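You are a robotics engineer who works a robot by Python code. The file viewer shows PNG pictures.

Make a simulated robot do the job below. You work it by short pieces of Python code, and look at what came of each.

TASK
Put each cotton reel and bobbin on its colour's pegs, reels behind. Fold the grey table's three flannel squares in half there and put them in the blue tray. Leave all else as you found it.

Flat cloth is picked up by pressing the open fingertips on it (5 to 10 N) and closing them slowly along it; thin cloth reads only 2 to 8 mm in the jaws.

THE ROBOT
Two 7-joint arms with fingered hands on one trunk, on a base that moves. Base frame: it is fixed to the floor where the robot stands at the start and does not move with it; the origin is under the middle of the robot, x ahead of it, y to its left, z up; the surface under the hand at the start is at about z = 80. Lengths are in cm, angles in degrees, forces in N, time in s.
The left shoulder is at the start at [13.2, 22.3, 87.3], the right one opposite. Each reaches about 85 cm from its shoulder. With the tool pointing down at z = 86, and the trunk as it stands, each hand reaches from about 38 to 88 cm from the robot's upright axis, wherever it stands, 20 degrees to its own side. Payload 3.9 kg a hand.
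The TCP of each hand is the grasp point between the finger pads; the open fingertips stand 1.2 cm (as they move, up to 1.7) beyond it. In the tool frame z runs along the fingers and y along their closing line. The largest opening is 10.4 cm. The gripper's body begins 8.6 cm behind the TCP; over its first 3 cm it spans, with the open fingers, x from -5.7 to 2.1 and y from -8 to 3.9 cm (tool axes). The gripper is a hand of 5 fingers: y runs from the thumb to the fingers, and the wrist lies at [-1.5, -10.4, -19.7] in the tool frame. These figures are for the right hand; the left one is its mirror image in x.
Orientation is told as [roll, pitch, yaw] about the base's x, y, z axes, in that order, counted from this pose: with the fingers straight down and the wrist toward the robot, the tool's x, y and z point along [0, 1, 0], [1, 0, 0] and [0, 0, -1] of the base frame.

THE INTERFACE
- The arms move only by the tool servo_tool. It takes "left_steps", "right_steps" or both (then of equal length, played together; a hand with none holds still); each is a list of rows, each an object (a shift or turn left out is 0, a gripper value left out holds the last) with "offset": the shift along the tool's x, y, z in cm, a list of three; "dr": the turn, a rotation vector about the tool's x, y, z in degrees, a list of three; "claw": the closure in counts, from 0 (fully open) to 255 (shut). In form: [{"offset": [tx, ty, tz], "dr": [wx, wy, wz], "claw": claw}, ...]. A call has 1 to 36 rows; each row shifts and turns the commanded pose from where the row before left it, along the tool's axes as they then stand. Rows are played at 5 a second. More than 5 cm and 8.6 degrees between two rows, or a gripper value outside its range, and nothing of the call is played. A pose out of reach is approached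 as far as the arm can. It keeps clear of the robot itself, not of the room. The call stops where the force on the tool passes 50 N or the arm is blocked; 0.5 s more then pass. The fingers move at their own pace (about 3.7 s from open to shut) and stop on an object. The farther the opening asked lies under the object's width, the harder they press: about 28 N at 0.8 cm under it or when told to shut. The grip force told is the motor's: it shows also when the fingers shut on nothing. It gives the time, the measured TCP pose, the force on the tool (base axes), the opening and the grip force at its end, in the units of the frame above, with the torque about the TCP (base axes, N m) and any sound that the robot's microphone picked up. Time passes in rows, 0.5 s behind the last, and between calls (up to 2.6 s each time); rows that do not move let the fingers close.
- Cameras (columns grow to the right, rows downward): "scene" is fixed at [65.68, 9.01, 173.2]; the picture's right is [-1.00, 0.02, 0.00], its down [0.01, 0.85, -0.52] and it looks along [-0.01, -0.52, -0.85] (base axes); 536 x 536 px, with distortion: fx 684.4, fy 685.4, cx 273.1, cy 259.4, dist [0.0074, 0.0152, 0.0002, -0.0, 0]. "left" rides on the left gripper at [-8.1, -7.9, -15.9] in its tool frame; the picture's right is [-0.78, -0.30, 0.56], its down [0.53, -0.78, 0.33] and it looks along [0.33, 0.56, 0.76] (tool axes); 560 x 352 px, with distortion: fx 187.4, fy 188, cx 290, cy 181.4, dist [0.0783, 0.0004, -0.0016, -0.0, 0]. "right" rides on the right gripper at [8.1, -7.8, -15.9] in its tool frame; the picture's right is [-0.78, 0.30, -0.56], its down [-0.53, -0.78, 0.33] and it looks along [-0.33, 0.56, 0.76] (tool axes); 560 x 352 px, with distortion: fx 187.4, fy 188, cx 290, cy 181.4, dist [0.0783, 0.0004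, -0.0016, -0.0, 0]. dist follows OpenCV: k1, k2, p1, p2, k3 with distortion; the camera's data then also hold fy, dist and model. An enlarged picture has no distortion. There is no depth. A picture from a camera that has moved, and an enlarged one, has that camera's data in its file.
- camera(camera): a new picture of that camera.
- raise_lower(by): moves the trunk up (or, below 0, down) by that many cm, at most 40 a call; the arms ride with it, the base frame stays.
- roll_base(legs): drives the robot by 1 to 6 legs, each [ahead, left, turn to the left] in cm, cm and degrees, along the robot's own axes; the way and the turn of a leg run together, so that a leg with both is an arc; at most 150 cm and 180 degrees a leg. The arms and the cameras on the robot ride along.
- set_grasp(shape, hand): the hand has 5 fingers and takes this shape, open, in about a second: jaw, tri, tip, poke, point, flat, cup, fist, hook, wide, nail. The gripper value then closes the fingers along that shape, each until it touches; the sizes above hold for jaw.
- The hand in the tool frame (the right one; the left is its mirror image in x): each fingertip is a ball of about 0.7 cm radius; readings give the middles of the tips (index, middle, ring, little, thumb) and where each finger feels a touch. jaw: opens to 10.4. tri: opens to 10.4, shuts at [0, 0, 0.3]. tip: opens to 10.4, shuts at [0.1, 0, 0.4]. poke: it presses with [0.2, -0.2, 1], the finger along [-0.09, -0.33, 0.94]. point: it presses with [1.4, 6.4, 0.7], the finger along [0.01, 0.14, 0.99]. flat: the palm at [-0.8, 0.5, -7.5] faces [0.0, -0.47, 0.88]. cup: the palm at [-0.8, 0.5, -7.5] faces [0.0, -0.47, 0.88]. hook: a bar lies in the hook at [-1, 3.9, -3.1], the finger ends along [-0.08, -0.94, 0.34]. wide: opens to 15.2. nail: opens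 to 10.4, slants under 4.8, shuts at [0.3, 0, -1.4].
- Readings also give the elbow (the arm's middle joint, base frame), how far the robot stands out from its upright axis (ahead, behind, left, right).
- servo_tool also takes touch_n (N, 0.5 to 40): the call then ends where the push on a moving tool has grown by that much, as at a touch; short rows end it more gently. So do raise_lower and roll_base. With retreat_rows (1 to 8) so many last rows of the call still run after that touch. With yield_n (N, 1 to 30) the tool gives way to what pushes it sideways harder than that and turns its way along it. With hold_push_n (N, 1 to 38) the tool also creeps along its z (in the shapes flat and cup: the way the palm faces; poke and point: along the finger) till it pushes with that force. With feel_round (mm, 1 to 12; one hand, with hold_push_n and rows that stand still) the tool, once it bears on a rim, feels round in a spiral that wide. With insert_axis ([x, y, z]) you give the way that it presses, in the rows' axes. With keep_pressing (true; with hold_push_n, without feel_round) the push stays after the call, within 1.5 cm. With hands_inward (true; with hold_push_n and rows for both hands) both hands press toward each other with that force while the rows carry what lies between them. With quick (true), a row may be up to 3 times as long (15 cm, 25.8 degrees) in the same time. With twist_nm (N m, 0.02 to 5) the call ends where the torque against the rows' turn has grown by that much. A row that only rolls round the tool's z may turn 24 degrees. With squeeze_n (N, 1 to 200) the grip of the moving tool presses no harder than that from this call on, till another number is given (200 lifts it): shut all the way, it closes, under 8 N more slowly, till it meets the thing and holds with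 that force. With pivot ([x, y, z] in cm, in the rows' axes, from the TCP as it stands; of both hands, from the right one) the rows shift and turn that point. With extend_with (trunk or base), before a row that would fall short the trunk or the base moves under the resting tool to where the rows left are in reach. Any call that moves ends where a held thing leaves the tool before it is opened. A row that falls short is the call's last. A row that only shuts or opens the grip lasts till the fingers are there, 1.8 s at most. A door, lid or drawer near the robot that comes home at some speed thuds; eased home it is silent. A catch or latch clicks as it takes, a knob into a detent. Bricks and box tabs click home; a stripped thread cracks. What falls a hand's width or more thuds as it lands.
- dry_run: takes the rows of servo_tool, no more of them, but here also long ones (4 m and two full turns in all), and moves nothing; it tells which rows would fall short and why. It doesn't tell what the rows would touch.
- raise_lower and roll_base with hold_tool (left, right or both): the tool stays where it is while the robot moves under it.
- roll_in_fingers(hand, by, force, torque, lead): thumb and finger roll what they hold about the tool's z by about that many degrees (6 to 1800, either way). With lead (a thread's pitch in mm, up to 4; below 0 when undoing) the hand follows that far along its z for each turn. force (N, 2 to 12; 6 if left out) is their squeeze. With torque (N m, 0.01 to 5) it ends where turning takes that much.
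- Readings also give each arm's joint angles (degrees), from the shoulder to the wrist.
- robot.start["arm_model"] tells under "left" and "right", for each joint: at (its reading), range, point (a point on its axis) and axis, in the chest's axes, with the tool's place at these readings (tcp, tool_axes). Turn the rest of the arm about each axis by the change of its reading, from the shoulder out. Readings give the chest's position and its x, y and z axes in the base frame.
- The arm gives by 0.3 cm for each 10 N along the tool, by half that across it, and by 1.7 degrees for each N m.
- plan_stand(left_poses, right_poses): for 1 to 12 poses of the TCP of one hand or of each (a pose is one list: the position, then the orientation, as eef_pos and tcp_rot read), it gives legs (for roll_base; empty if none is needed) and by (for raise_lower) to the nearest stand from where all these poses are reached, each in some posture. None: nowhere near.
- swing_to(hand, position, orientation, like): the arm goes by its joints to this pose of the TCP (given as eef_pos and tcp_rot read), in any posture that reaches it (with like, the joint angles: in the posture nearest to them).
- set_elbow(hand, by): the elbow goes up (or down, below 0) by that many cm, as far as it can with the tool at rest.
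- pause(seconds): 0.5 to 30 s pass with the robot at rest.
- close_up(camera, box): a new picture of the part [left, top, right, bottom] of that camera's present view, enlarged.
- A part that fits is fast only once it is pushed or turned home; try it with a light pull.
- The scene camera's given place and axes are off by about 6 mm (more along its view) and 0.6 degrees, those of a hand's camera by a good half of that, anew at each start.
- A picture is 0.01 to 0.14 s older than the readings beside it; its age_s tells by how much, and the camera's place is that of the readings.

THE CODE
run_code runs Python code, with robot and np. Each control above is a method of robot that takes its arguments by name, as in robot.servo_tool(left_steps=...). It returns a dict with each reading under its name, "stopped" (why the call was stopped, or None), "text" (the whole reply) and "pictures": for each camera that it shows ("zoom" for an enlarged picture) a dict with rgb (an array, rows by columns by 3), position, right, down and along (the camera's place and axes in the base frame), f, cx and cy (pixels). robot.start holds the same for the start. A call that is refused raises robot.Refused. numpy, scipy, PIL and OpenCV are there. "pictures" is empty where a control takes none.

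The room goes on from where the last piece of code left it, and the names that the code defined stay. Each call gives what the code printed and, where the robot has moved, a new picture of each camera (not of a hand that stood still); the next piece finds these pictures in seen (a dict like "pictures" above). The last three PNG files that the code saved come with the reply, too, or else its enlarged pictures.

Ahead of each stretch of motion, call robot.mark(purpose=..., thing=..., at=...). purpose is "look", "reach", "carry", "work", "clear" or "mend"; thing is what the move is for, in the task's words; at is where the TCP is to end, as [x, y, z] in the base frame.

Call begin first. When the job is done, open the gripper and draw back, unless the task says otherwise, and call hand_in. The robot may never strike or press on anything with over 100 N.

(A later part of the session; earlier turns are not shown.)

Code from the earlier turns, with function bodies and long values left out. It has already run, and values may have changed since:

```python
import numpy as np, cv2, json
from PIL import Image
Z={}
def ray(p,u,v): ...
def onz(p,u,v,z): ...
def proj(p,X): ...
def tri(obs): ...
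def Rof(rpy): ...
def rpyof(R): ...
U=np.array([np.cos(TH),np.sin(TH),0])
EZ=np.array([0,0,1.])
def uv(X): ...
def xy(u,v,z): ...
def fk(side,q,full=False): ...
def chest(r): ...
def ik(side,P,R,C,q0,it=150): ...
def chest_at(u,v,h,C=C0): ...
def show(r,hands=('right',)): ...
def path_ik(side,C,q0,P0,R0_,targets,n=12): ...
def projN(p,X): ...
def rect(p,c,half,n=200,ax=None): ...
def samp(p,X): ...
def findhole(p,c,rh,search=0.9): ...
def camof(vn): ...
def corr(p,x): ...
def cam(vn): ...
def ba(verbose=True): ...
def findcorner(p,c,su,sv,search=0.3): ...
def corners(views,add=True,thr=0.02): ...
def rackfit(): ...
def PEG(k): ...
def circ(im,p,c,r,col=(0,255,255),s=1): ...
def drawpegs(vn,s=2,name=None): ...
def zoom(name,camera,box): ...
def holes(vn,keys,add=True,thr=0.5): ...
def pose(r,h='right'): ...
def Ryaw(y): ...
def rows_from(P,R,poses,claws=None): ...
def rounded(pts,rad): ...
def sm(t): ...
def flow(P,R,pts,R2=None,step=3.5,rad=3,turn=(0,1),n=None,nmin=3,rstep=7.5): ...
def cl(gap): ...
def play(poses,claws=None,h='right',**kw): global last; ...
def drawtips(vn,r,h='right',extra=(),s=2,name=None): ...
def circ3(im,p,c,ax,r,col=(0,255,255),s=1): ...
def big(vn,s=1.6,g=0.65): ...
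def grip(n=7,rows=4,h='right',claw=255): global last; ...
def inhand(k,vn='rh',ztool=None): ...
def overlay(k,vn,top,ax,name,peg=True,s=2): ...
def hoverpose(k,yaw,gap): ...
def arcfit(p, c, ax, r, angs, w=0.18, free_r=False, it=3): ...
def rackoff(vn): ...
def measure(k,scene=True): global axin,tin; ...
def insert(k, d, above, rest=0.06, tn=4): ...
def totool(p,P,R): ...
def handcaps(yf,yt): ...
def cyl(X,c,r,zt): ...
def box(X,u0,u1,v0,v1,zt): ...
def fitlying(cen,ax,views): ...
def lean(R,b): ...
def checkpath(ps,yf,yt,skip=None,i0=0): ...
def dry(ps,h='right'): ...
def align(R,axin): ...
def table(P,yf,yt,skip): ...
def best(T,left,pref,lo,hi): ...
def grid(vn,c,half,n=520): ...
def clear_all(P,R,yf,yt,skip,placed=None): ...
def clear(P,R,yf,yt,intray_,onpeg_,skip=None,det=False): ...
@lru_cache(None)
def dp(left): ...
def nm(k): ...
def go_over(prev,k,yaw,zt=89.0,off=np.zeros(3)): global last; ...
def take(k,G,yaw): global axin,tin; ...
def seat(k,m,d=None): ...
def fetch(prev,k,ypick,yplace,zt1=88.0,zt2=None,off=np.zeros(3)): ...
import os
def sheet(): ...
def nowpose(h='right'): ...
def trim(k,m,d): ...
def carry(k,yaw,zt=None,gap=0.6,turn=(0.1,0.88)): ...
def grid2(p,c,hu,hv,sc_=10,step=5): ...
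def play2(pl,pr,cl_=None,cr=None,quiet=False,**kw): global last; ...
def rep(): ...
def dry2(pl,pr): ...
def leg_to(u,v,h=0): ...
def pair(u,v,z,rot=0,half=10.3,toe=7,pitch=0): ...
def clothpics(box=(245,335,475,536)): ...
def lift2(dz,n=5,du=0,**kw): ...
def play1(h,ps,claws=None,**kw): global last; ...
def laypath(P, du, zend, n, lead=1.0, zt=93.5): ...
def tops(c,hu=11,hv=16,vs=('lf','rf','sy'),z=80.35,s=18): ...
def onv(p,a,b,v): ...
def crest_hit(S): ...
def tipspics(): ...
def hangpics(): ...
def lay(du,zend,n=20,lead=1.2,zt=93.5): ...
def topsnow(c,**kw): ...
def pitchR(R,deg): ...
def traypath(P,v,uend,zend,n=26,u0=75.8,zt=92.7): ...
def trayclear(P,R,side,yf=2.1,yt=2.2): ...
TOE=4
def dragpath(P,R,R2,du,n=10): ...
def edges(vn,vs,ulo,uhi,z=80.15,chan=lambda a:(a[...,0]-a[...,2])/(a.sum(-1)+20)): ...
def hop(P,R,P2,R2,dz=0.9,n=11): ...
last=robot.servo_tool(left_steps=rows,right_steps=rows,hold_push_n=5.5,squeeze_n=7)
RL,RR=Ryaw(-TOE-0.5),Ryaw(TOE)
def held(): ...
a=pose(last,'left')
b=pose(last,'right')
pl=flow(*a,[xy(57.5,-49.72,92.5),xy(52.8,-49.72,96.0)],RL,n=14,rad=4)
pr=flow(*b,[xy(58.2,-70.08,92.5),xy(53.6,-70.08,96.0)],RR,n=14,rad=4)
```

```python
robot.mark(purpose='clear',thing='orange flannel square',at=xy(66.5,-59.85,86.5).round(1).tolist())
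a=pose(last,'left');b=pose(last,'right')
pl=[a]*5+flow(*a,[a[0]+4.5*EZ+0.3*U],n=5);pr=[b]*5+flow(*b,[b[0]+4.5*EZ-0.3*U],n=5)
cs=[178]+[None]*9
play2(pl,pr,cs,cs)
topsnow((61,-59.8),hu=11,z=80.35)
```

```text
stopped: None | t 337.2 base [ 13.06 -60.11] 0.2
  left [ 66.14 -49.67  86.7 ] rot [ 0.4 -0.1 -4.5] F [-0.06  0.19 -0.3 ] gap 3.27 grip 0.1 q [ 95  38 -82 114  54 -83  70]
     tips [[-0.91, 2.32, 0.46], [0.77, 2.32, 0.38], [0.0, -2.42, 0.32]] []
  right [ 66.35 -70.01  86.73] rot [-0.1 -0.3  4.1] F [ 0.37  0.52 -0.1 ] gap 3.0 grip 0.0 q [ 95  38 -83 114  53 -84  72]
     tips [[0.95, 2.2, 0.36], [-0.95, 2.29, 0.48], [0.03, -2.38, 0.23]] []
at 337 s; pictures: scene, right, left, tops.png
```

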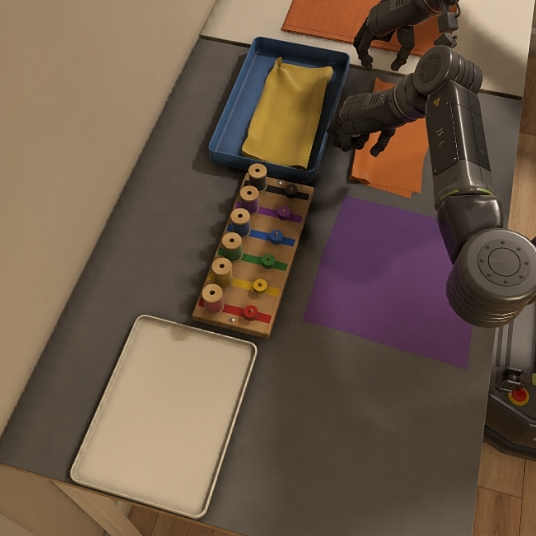

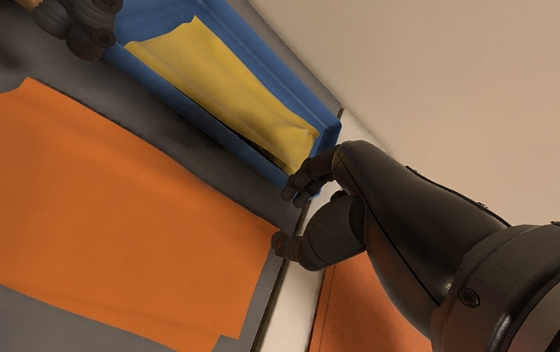

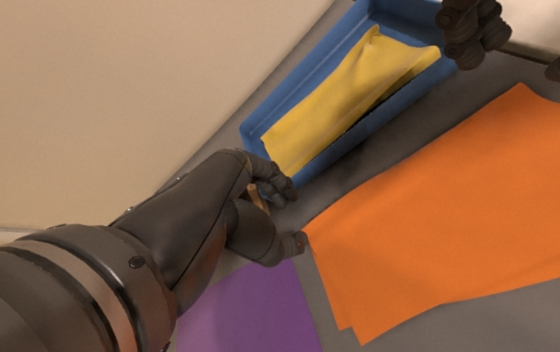

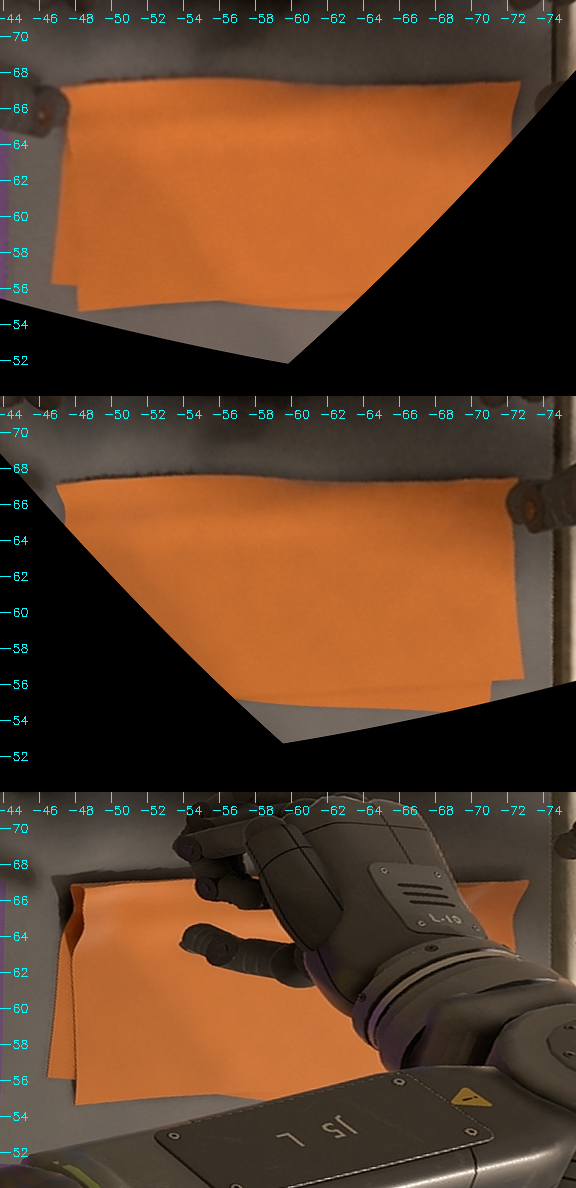

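```python
RLp=pitchR(Ryaw(-TOE),-3);RRp=pitchR(Ryaw(TOE),-3)
a=pose(last,'left');b=pose(last,'right')
VL,VR=-49.55,-69.85
pl=flow(*a,[xy(79.8,VL,87.0),xy(80.4,VL,82.3)],RLp,n=11,rad=3.5);pr=flow(*b,[xy(79.8,VR,87.0),xy(80.4,VR,82.3)],RRp,n=11,rad=3.5)
print([trayclear(p,r_,'left',2.3,2.4) for p,r_ in pl],[trayclear(p,r_,'right',2.3,2.4) for p,r_ in pr])
print(trayclear(xy(83.7,VL,81.6),RLp,'left',2.3,2.4),trayclear(xy(83.7,VR,81.6),RRp,'right',2.3,2.4))
for u_ in (77.8,78.2,78.6): print(u_,trayclear(xy(u_,VL,81.5),Ryaw(-TOE),'left',2.3,2.4),trayclear(xy(u_,VR,81.5),Ryaw(TOE),'right',2.3,2.4))
dry2(pl,pr)
# how high can the hands go from here, upright or tipped forward
for u_,z_,p_ in [(84,100,0),(84,109,0),(84,109,30),(84,109,50),(70,109,50),(60,109,50),(56,104,50),(60,109,70)]:
    print(u_,z_,p_,end=' ');dry2([(xy(u_,VL,z_),pitchR(Ryaw(-TOE),p_))],[(xy(u_,VR,z_),pitchR(Ryaw(TOE),p_))])
```

```text
[3.85, 3.06, 2.18, 2.05, 2.49, 2.22, 3.03, 3.05, 2.66, 2.17, 1.87] [3.72, 2.96, 2.16, 2.11, 2.44, 2.24, 3.06, 3.03, 2.85, 2.2, 1.87]
1.32 1.32
77.8 0.4 0.4
78.2 0.8 0.8
78.6 1.2 1.2
['every row is in reach']
84 100 0 ['every row is in reach']
84 109 0 ['every row is in reach']
84 109 30 ['every row is in reach']
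84 109 50 ['every row is in reach']
70 109 50 ['every row is in reach']
60 109 50 ['left hand would fall short: row 1 (row 1: joint 4 at its end (1 is at the shoulder); short by 0.7 cm and 2.0 degrees; the last pose is in reach with the trunk moved by -5.0 cm; with extend_with the robot looks for a place from which the rows are in reach)']
56 104 50 ['left hand would fall short: row 1 (row 1: joint 4 at its end (1 is at the shoulder); short by 6.7 cm and 16.0 degrees; the last pose is in reach with the trunk moved by -15.0 cm; with extend_with the robot looks for a place from which the rows are in reach)', 'right hand would fall short: row 1 (row 1: joint 4 at its end (1 is at the shoulder); short by 6.6 cm and 16.0 degrees; the last pose is in reach with the trunk moved by 15.0 cm; with extend_with the robot looks for a place from which the rows are in reach)']
60 109 70 ['left hand would fall short: row 1 (row 1: joint 4 at its end (1 is at the shoulder); short by 6.9 cm and 21.0 degrees; the last pose is in reach with the trunk moved by 5.0 cm; with extend_with the robot looks for a place from which the rows are in reach)', 'right hand would fall short: row 1 (row 1: joint 4 at its end (1 is at the shoulder); short by 6.7 cm and 20.0 degrees; the last pose is in reach with the trunk moved by 5.0 cm; with extend_with the robot looks for a place from which the rows are in reach)']
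at 337 s; pictures: scene
```

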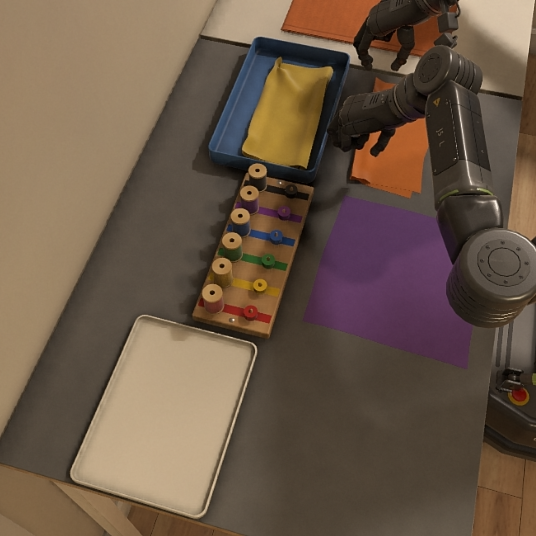

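```python
robot.mark(purpose='mend',thing='yellow flannel square',at=xy(83.5,-59.7,81.7).round(1).tolist())
play2(pl,pr)
a=pose(last,'left');b=pose(last,'right')
def slide(P,R,du,n=9,wait=5): return [(P,R)]*wait+[(P+du*U*(0.5*sm(i/n)+0.5*i/n),R) for i in range(1,n+1)]+[(P+du*U,R)]
play2(slide(*a,3.1),slide(*b,3.1),hold_push_n=4)
topsnow((82,-59.7),hu=11,z=80.6)
hangpics()
```

```text
stopped: None | t 339.8 base [ 13.06 -60.11] 0.2
  left [ 80.39 -49.55  82.2 ] rot [-0.2  2.9 -3.8] F [ 0.22 -0.04  0.1 ] gap 3.23 grip 0.1 q [ 93  24 -84  74  58 -68  50]
     tips [[-0.91, 2.32, 0.46], [0.77, 2.32, 0.38], [0.0, -2.42, 0.32]] []
  right [ 80.41 -69.88  82.2 ] rot [0.5 3.1 3.7] F [-0.17  0.58  0.1 ] gap 3.0 grip 0.0 q [ 92  24 -82  74  57 -69  50]
     tips [[0.95, 2.2, 0.36], [-0.95, 2.29, 0.48], [0.03, -2.38, 0.23]] []
stopped: None | t 343.2 base [ 13.06 -60.11] 0.2
  left [ 83.51 -49.54  81.75] rot [-0.3  2.7 -3.8] F [-0.28  0.23  3.7 ] gap 3.3 grip 0.1 q [ 92  20 -82  63  59 -65  43]
     tips [[-0.93, 2.44, 0.38], [0.91, 2.33, 0.44], [0.0, -2.42, 0.32]] []
  right [ 83.52 -69.86  81.84] rot [0.6 2.8 3.7] F [-0.84  0.38  4.1 ] gap 3.14 grip 0.0 q [ 92  20 -81  63  58 -66  44]
     tips [[0.91, 2.32, 0.4], [-0.9, 2.44, 0.39], [0.03, -2.38, 0.23]] []
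at 343 s; pictures: scene, right, left, tops.png, rp.png, lp.png
```

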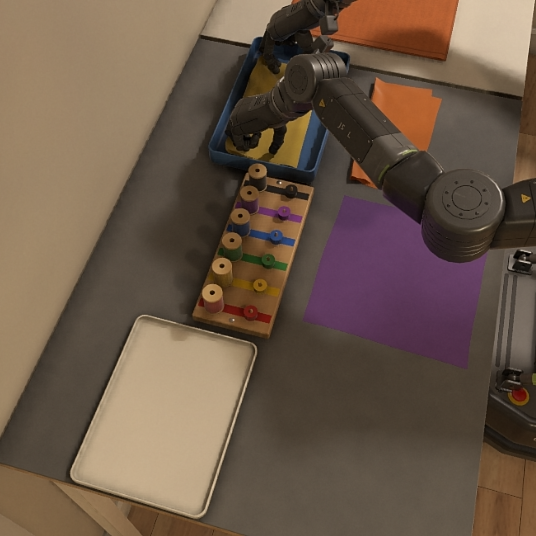

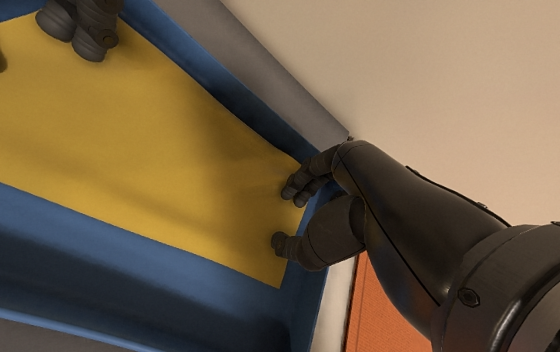

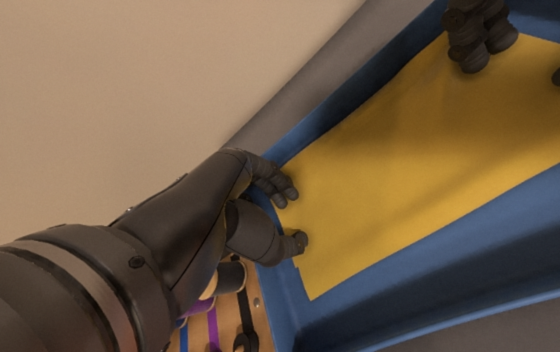

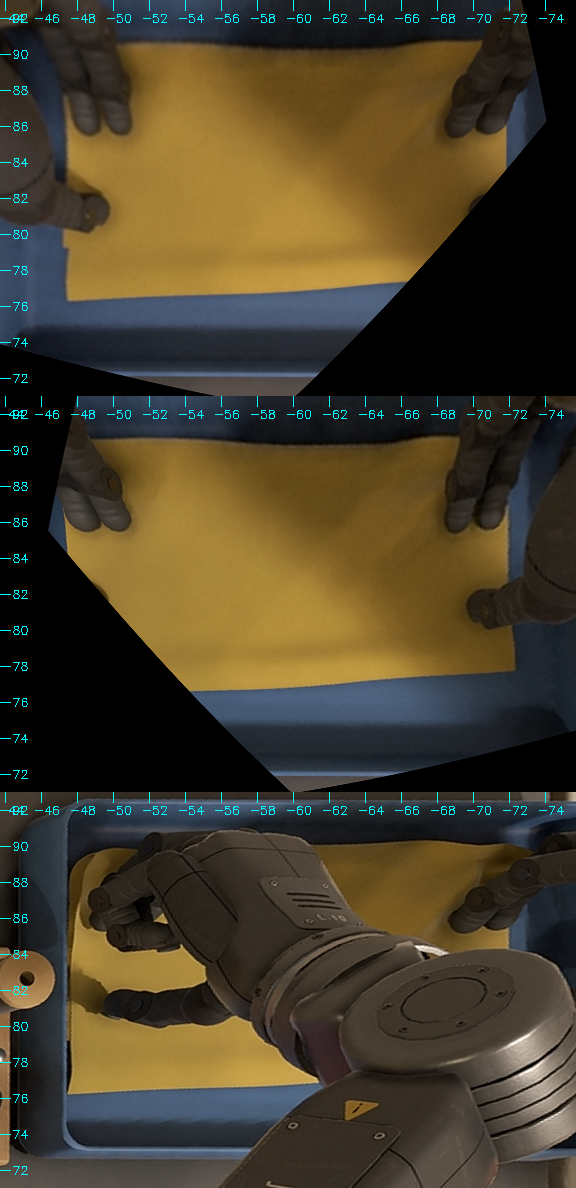

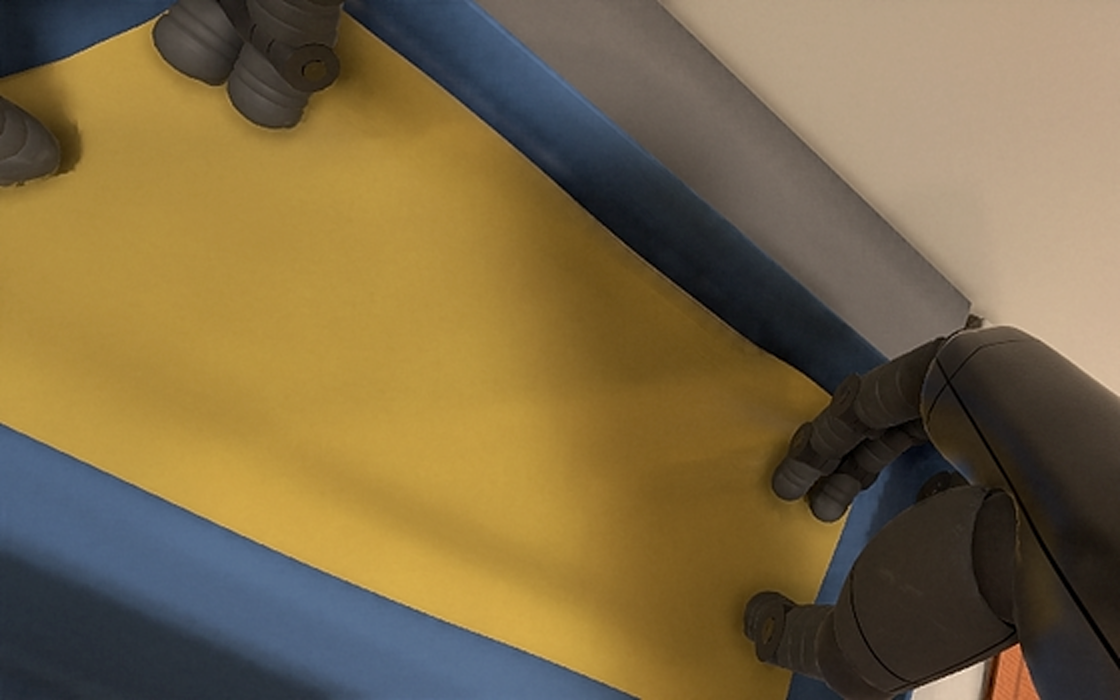

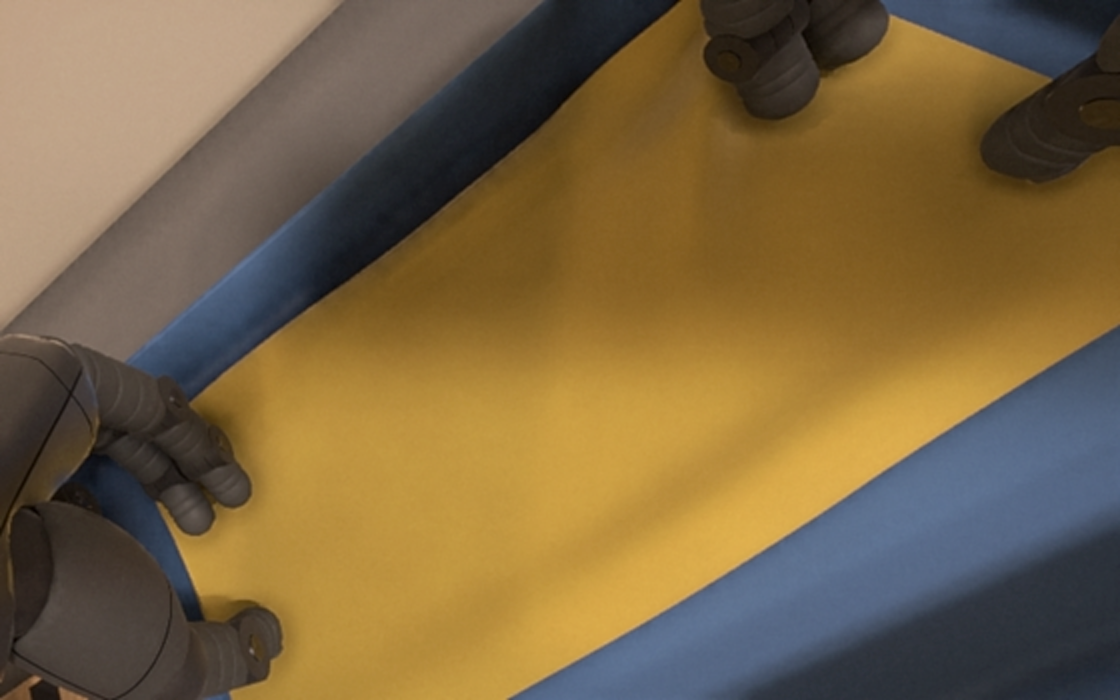

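```python
zoom('lp','left',[265,235,345,315]);zoom('rp','right',[235,215,315,295]);zoom('sy','scene',[262,128,322,188])
ims=[(255*(grid2(cam('lp'),xy(78.5,-48.5,80.5),3.5,3,90,1)/255.)**0.7).astype(np.uint8),(255*(grid2(cam('rp'),xy(78.5,-71,80.5),3.5,3,90,1)/255.)**0.7).astype(np.uint8),(255*(grid2(cam('sy'),xy(78.5,-48.5,80.5),3.5,3,90,1)/255.)**0.7).astype(np.uint8)]
Image.fromarray(np.hstack(ims)).save('tops.png')
zoom('sy','scene',[225,105,325,185]);Image.fromarray(big('sy',1.8,0.7)).save('sy.png')
```

```text
at 343 s; pictures: tops.png, sy.png
```

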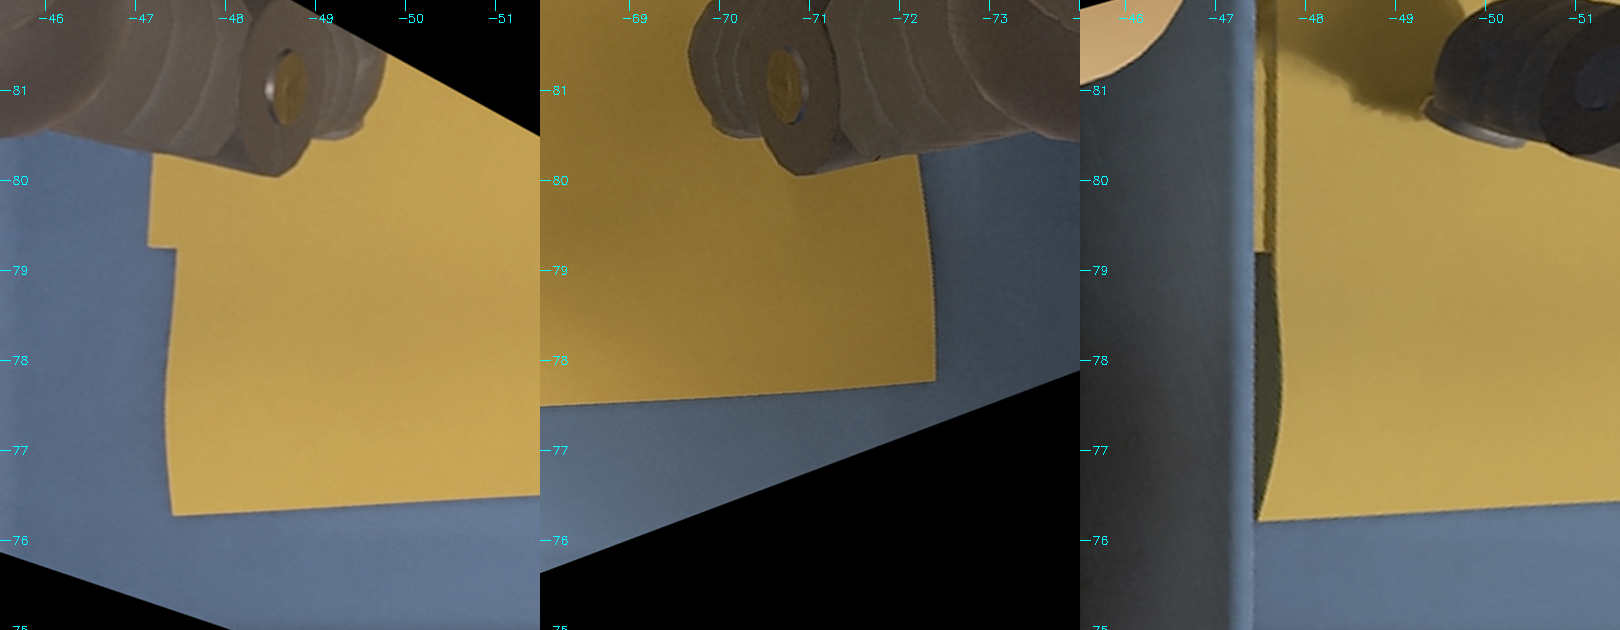

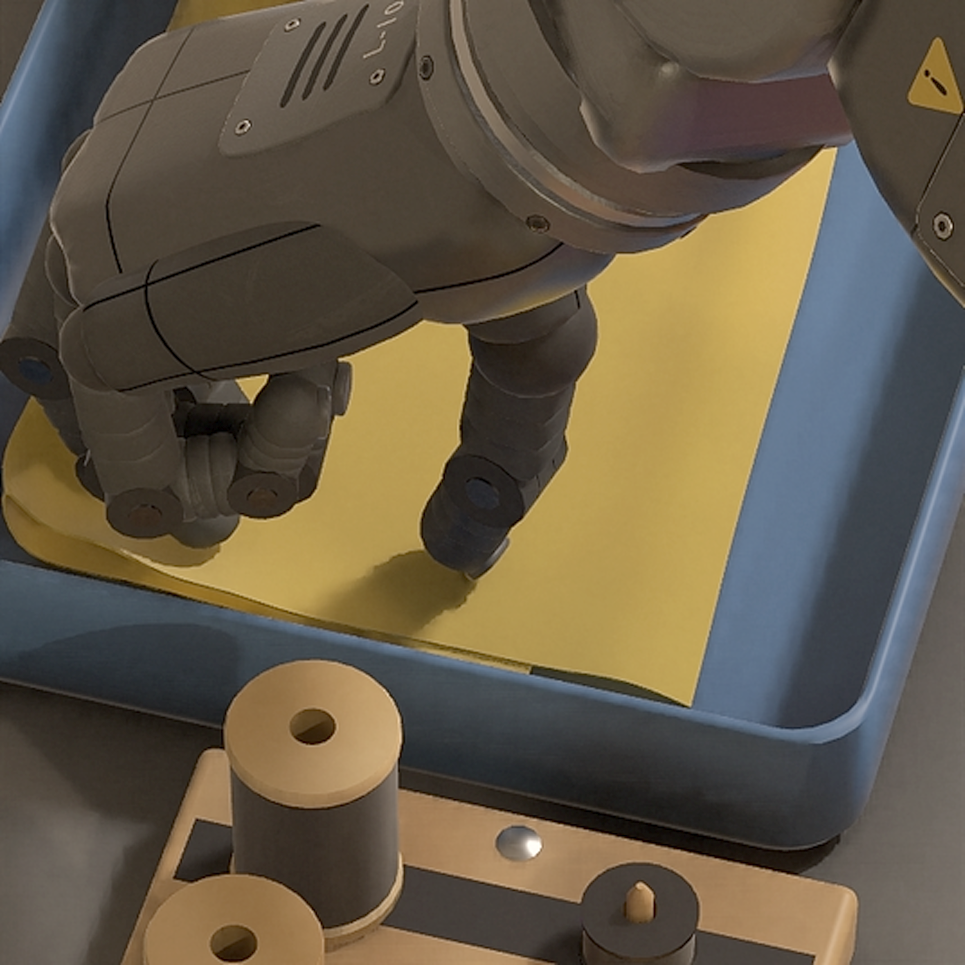

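```python
import glob
fs=sorted(glob.glob('*.png'),key=os.path.getmtime)
print(os.getcwd(),len(fs));print(fs[-90:])
print([k for k in Z.keys()])
```

```text
/workdir/runs/start0 34
['holes.png', 'r3b.png', 'pegs_a.png', 'pegs_rack.png', 'pegs_l2b.png', 'sh.png', 'tips_rh.png', 'tips_sh.png', 'lt.png', 'rt.png', 'lt2.png', 'stt.png', 'tr.png', 'r5.png', 'rb.png', 'sb.png', 'cor.png', 'rim.png', 'sheet.png', 'bt.png', 'floor.png', 'sr.png', 'sp.png', 'sp2.png', 'rp2.png', 'lp2.png', 'sc.png', 'top.png', 'ty.png', 'hp.png', 'rp.png', 'lp.png', 'tops.png', 'sy.png']
['tray', 'rack', 'blue', 'r1', 'l1', 'a', 'b', 'c', 'hand', 'rb', 'lb', 'r2', 'l2', 'l2b', 'r3', 'r3b', 'l3', 'ra', 'r4', 'r4b', 'rh', 'sh', 'st', 'lt', 'rt', 'stt', 'lt2', 'r5', 's5', 'rp', 'sp', 'rk6', 'rk', 'sb', 'r7', 's6', 's0', 's1', 'r8', 'sy', 'sr', 'lp', 'lf', 'rf', 'sp2', 'rp2', 'lp2', 'sc', 'ty']
at 343 s; pictures: none, as the robot has not moved
```

```python
for vn in ('lf','rf'): print(vn,edges(vn,[-48.5,-49.5,-50.5,-55,-60,-65,-69,-70.2,-71.2],75,79,z=80.5,chan=lambda a:(a[...,0]-a[...,2])/(a.sum(-1)+20)))
(PL,RL),(PR,RR)=pair(79.25,-59.85,82.15,3.3,10.35,4)
RL=pitchR(RL,1.7);RR=pitchR(RR,0.3)
print(uv(PL),uv(PR),trayclear(PL-0.6*EZ,RL,'left',2.1,2.1),trayclear(PR-0.6*EZ,RR,'right',2.1,2.1))
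a=pose(last,'left');b=pose(last,'right')
pl=flow(*a,[a[0]+1.3*EZ,PL+0.8*EZ,PL],RL,n=9,rad=1.2);pr=flow(*b,[b[0]+1.3*EZ,PR+0.8*EZ,PR],RR,n=9,rad=1.2)
robot.mark(purpose='mend',thing='yellow flannel square',at=xy(79.25,-59.85,81.6).round(1).tolist())
cs=[None]*3+[192]+[None]*5
if dry2(pl,pr): play2(pl,pr,cs,cs)
topsnow((82,-59.7),hu=11,z=80.5,vs=('lf','rf'));tipspics()
for vn in ('lf','rf'): print(vn,edges(vn,[-51.5,-53,-55,-60,-65,-67,-68],75,79,z=80.5))
```

```text
lf [76.35, 76.4, 76.45, 76.65, 76.85, None, None, None, None]
rf [None, None, None, None, 76.85, 77.3, 77.55, 77.6, 77.65]
[ 78.65 -49.52  82.15] [ 79.85 -70.18  82.15] 1.34 1.28
['every row is in reach']
stopped: None | t 345.2 base [ 13.06 -60.11] 0.2
  left [ 78.58 -49.52  81.93] rot [ 0.1 -1.1 -0.9] F [-0.06  0.19  0.2 ] gap 2.54 grip 0.1 q [ 91  28 -83  84  50 -70  59]
     tips [[-0.97, 1.94, 0.46], [0.72, 2.04, 0.41], [0.08, -2.04, 0.23]] []
  right [ 79.79 -70.2   81.98] rot [0.  0.1 7.2] F [-0.21  0.36  0.4 ] gap 2.74 grip 0.0 q [ 90  27 -81  79  54 -67  49]
     tips [[0.95, 2.01, 0.46], [-0.93, 1.96, 0.38], [0.0, -2.11, 0.3]] []
lf [76.5, 76.55, 76.65, 76.85, 77.3, 77.45, None]
rf [None, 76.6, 76.65, 76.85, 77.3, 77.45, 77.5]
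at 345 s; pictures: scene, right, left, tops.png, hp.png
```

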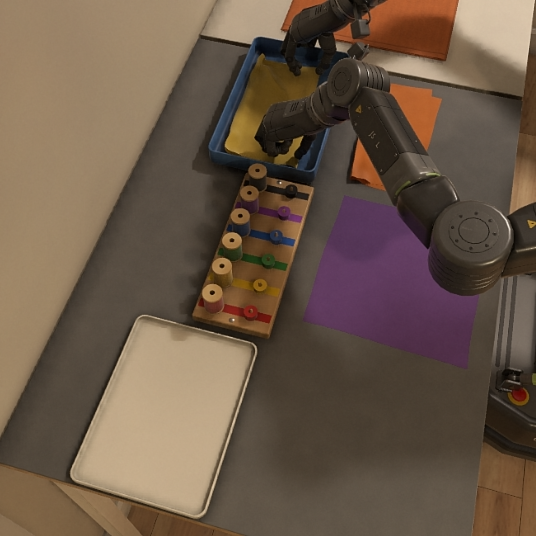

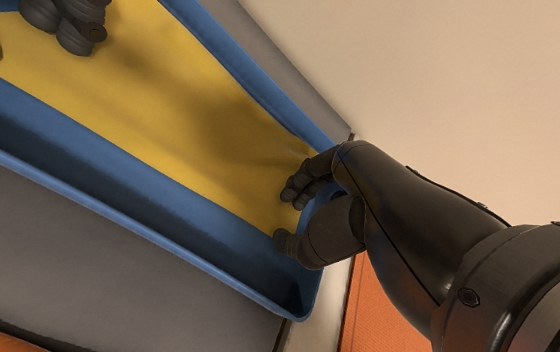

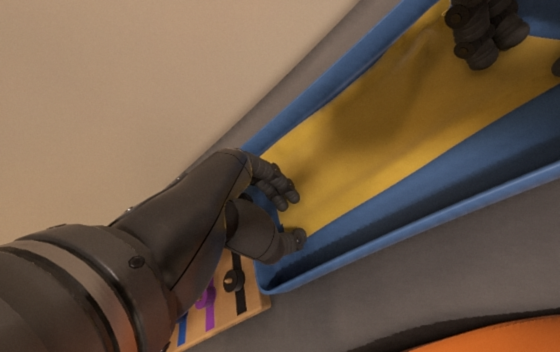

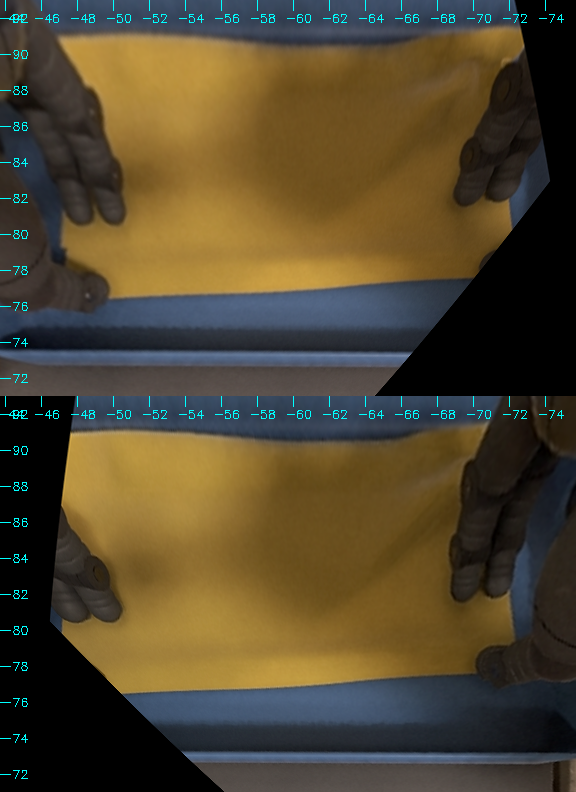

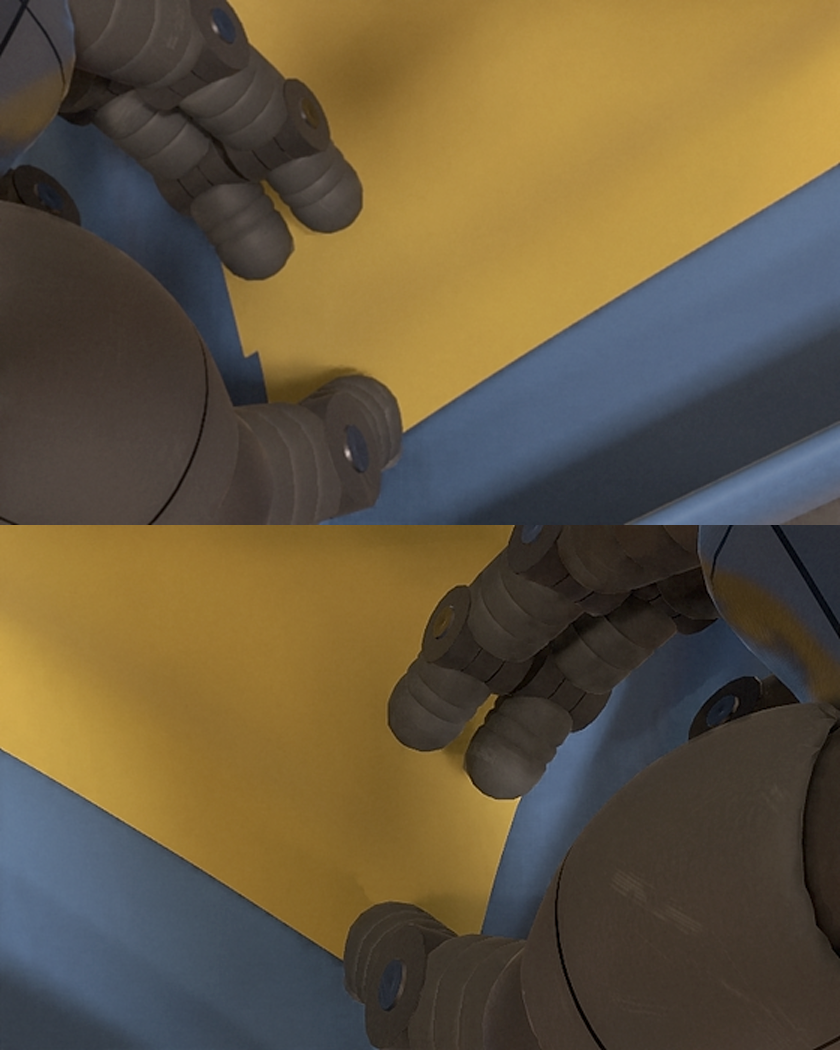

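```python
last=robot.servo_tool(left_steps=[{}]*5+[dict(claw=255)]*6,right_steps=[{}]*5+[dict(claw=228)]*6,hold_push_n=5,squeeze_n=7);rep()
topsnow((82,-59.7),hu=11,z=80.5,vs=('lf','rf'));tipspics()
zoom('sy','scene',[255,120,325,185]);Image.fromarray(big('sy',1.6,0.65)).save('sy.png')
```

```text
stopped: None | t 349.4 base [ 13.06 -60.11] 0.2
  left [ 78.69 -49.58  81.69] rot [ 0.  -1.5 -0.9] F [-0.61  0.66  4.9 ] gap 0.0 grip 6.9 q [ 90  27 -83  83  49 -70  60]
     tips [[-0.87, -0.04, 0.31], [0.73, 0.31, 0.55], [0.02, -0.86, 0.35]] []
  right [ 79.87 -70.19  81.61] rot [ 0.1 -0.1  7.3] F [0.01 0.32 5.4 ] gap 0.89 grip 0.3 q [ 90  27 -81  79  53 -66  49]
     tips [[0.83, 0.79, 0.33], [-0.85, 0.91, 0.29], [0.04, -1.14, 0.23]] []
at 349 s; pictures: scene, right, left, tops.png, hp.png, sy.png
```

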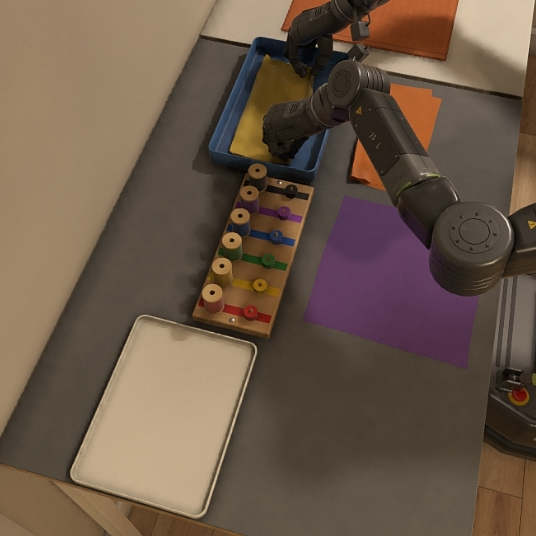

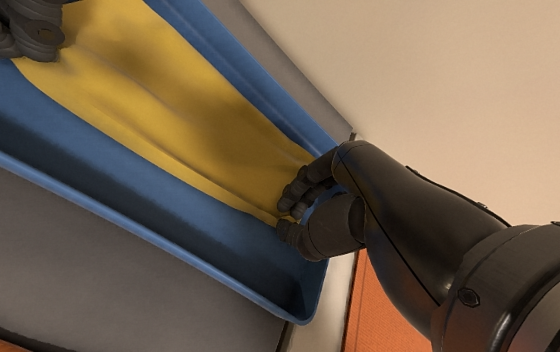

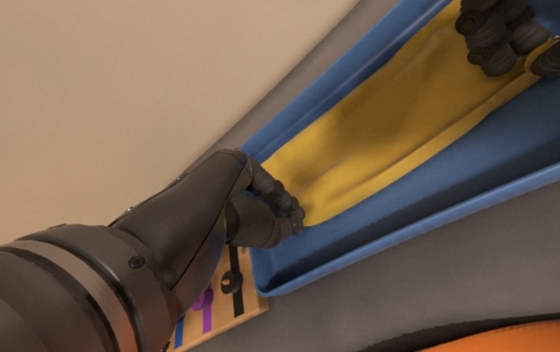

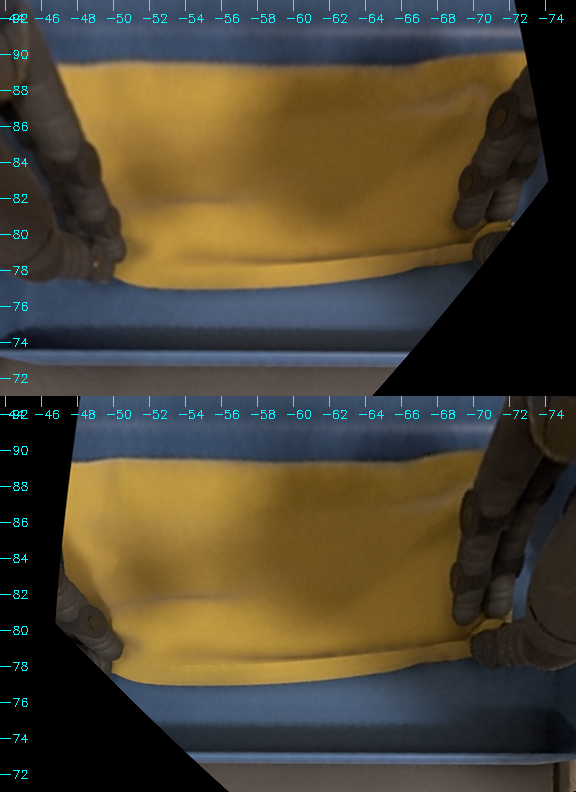

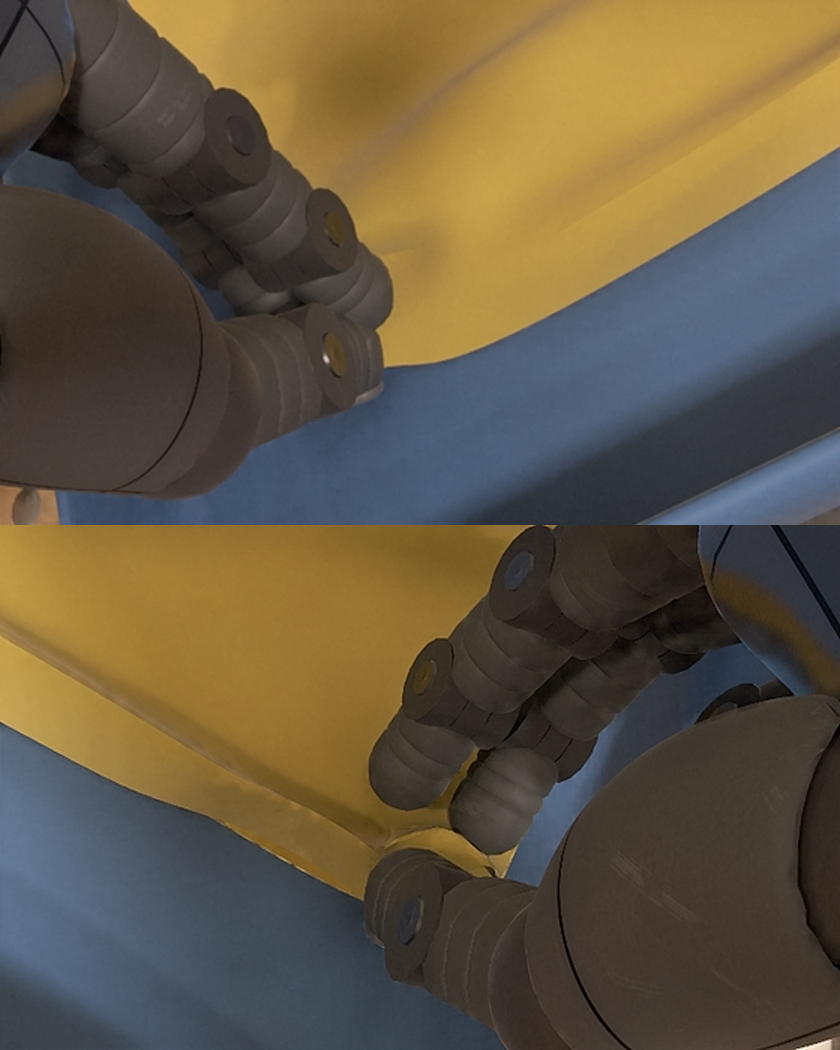

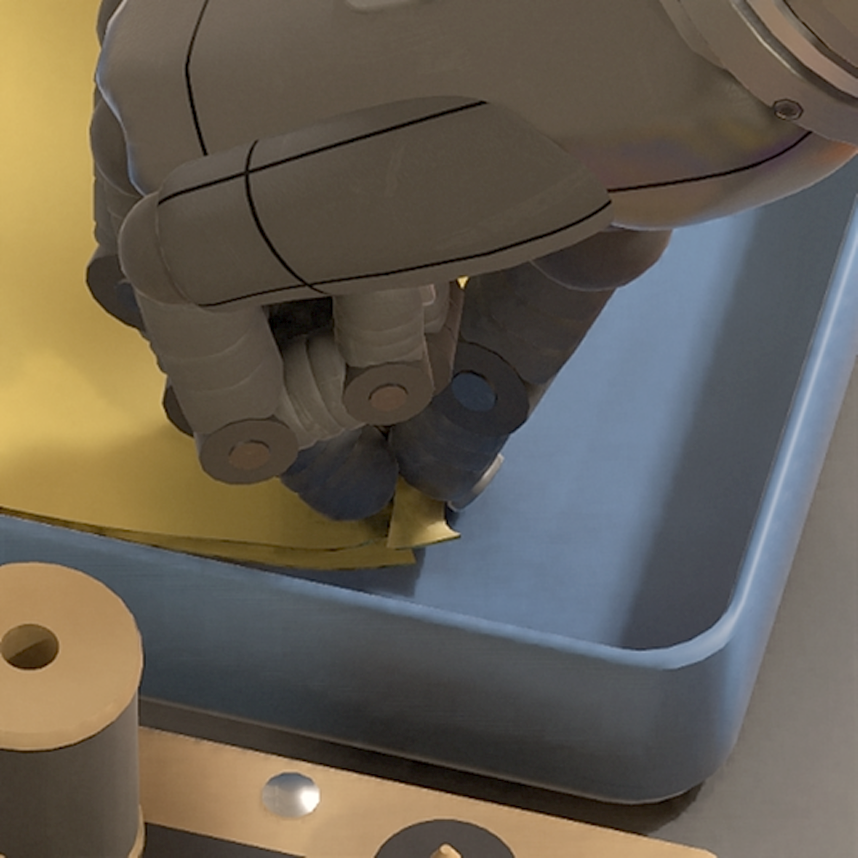

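```python
last=robot.servo_tool(right_steps=[dict(offset=[0,0,-0.22]),dict(claw=255),dict(claw=255),dict(claw=255)],squeeze_n=7);rep()
lift2(3.0,n=6,du=1.5)
tipspics();hangpics()
zoom('sy','scene',[245,100,325,185]);Image.fromarray(big('sy',1.6,0.65)).save('sy.png')
```

```text
stopped: None | t 350.7 base [ 13.06 -60.11] 0.2
  left [ 78.69 -49.59  81.69] rot [ 0.  -1.5 -0.9] F [-0.29  0.64  5.1 ] gap 0.0 grip 7.3 q [ 90  28 -83  83  49 -70  60]
     tips [[-0.79, -0.14, 0.33], [0.73, 0.31, 0.55], [0.02, -0.86, 0.35]] []
  right [ 79.81 -70.17  81.63] rot [0.  0.1 7.3] F [0.19 0.78 1.9 ] gap 0.43 grip 6.9 q [ 90  27 -81  79  54 -66  49]
     tips [[0.76, 0.62, 0.22], [-0.85, 0.62, 0.26], [0.14, -0.77, 0.2]] []
stopped: None | t 352.3 base [ 13.06 -60.11] 0.2
  left [ 80.16 -49.51  84.35] rot [ 0.  -1.3 -0.9] F [0.04 0.22 0.  ] gap 0.0 grip 7.3 q [ 93  26 -82  80  52 -71  56]
     tips [[-0.81, 0.02, 0.29], [0.73, 0.31, 0.55], [0.02, -0.86, 0.35]] []
  right [ 81.3  -70.19  84.54] rot [0.  0.2 7.2] F [ 0.45  0.24 -0.2 ] gap 0.4 grip 7.2 q [ 92  25 -80  75  56 -68  46]
     tips [[0.76, 0.62, 0.22], [-0.89, 0.47, 0.32], [0.14, -0.77, 0.2]] []
at 354 s; pictures: scene, right, left, rp.png, lp.png, sy.png
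```

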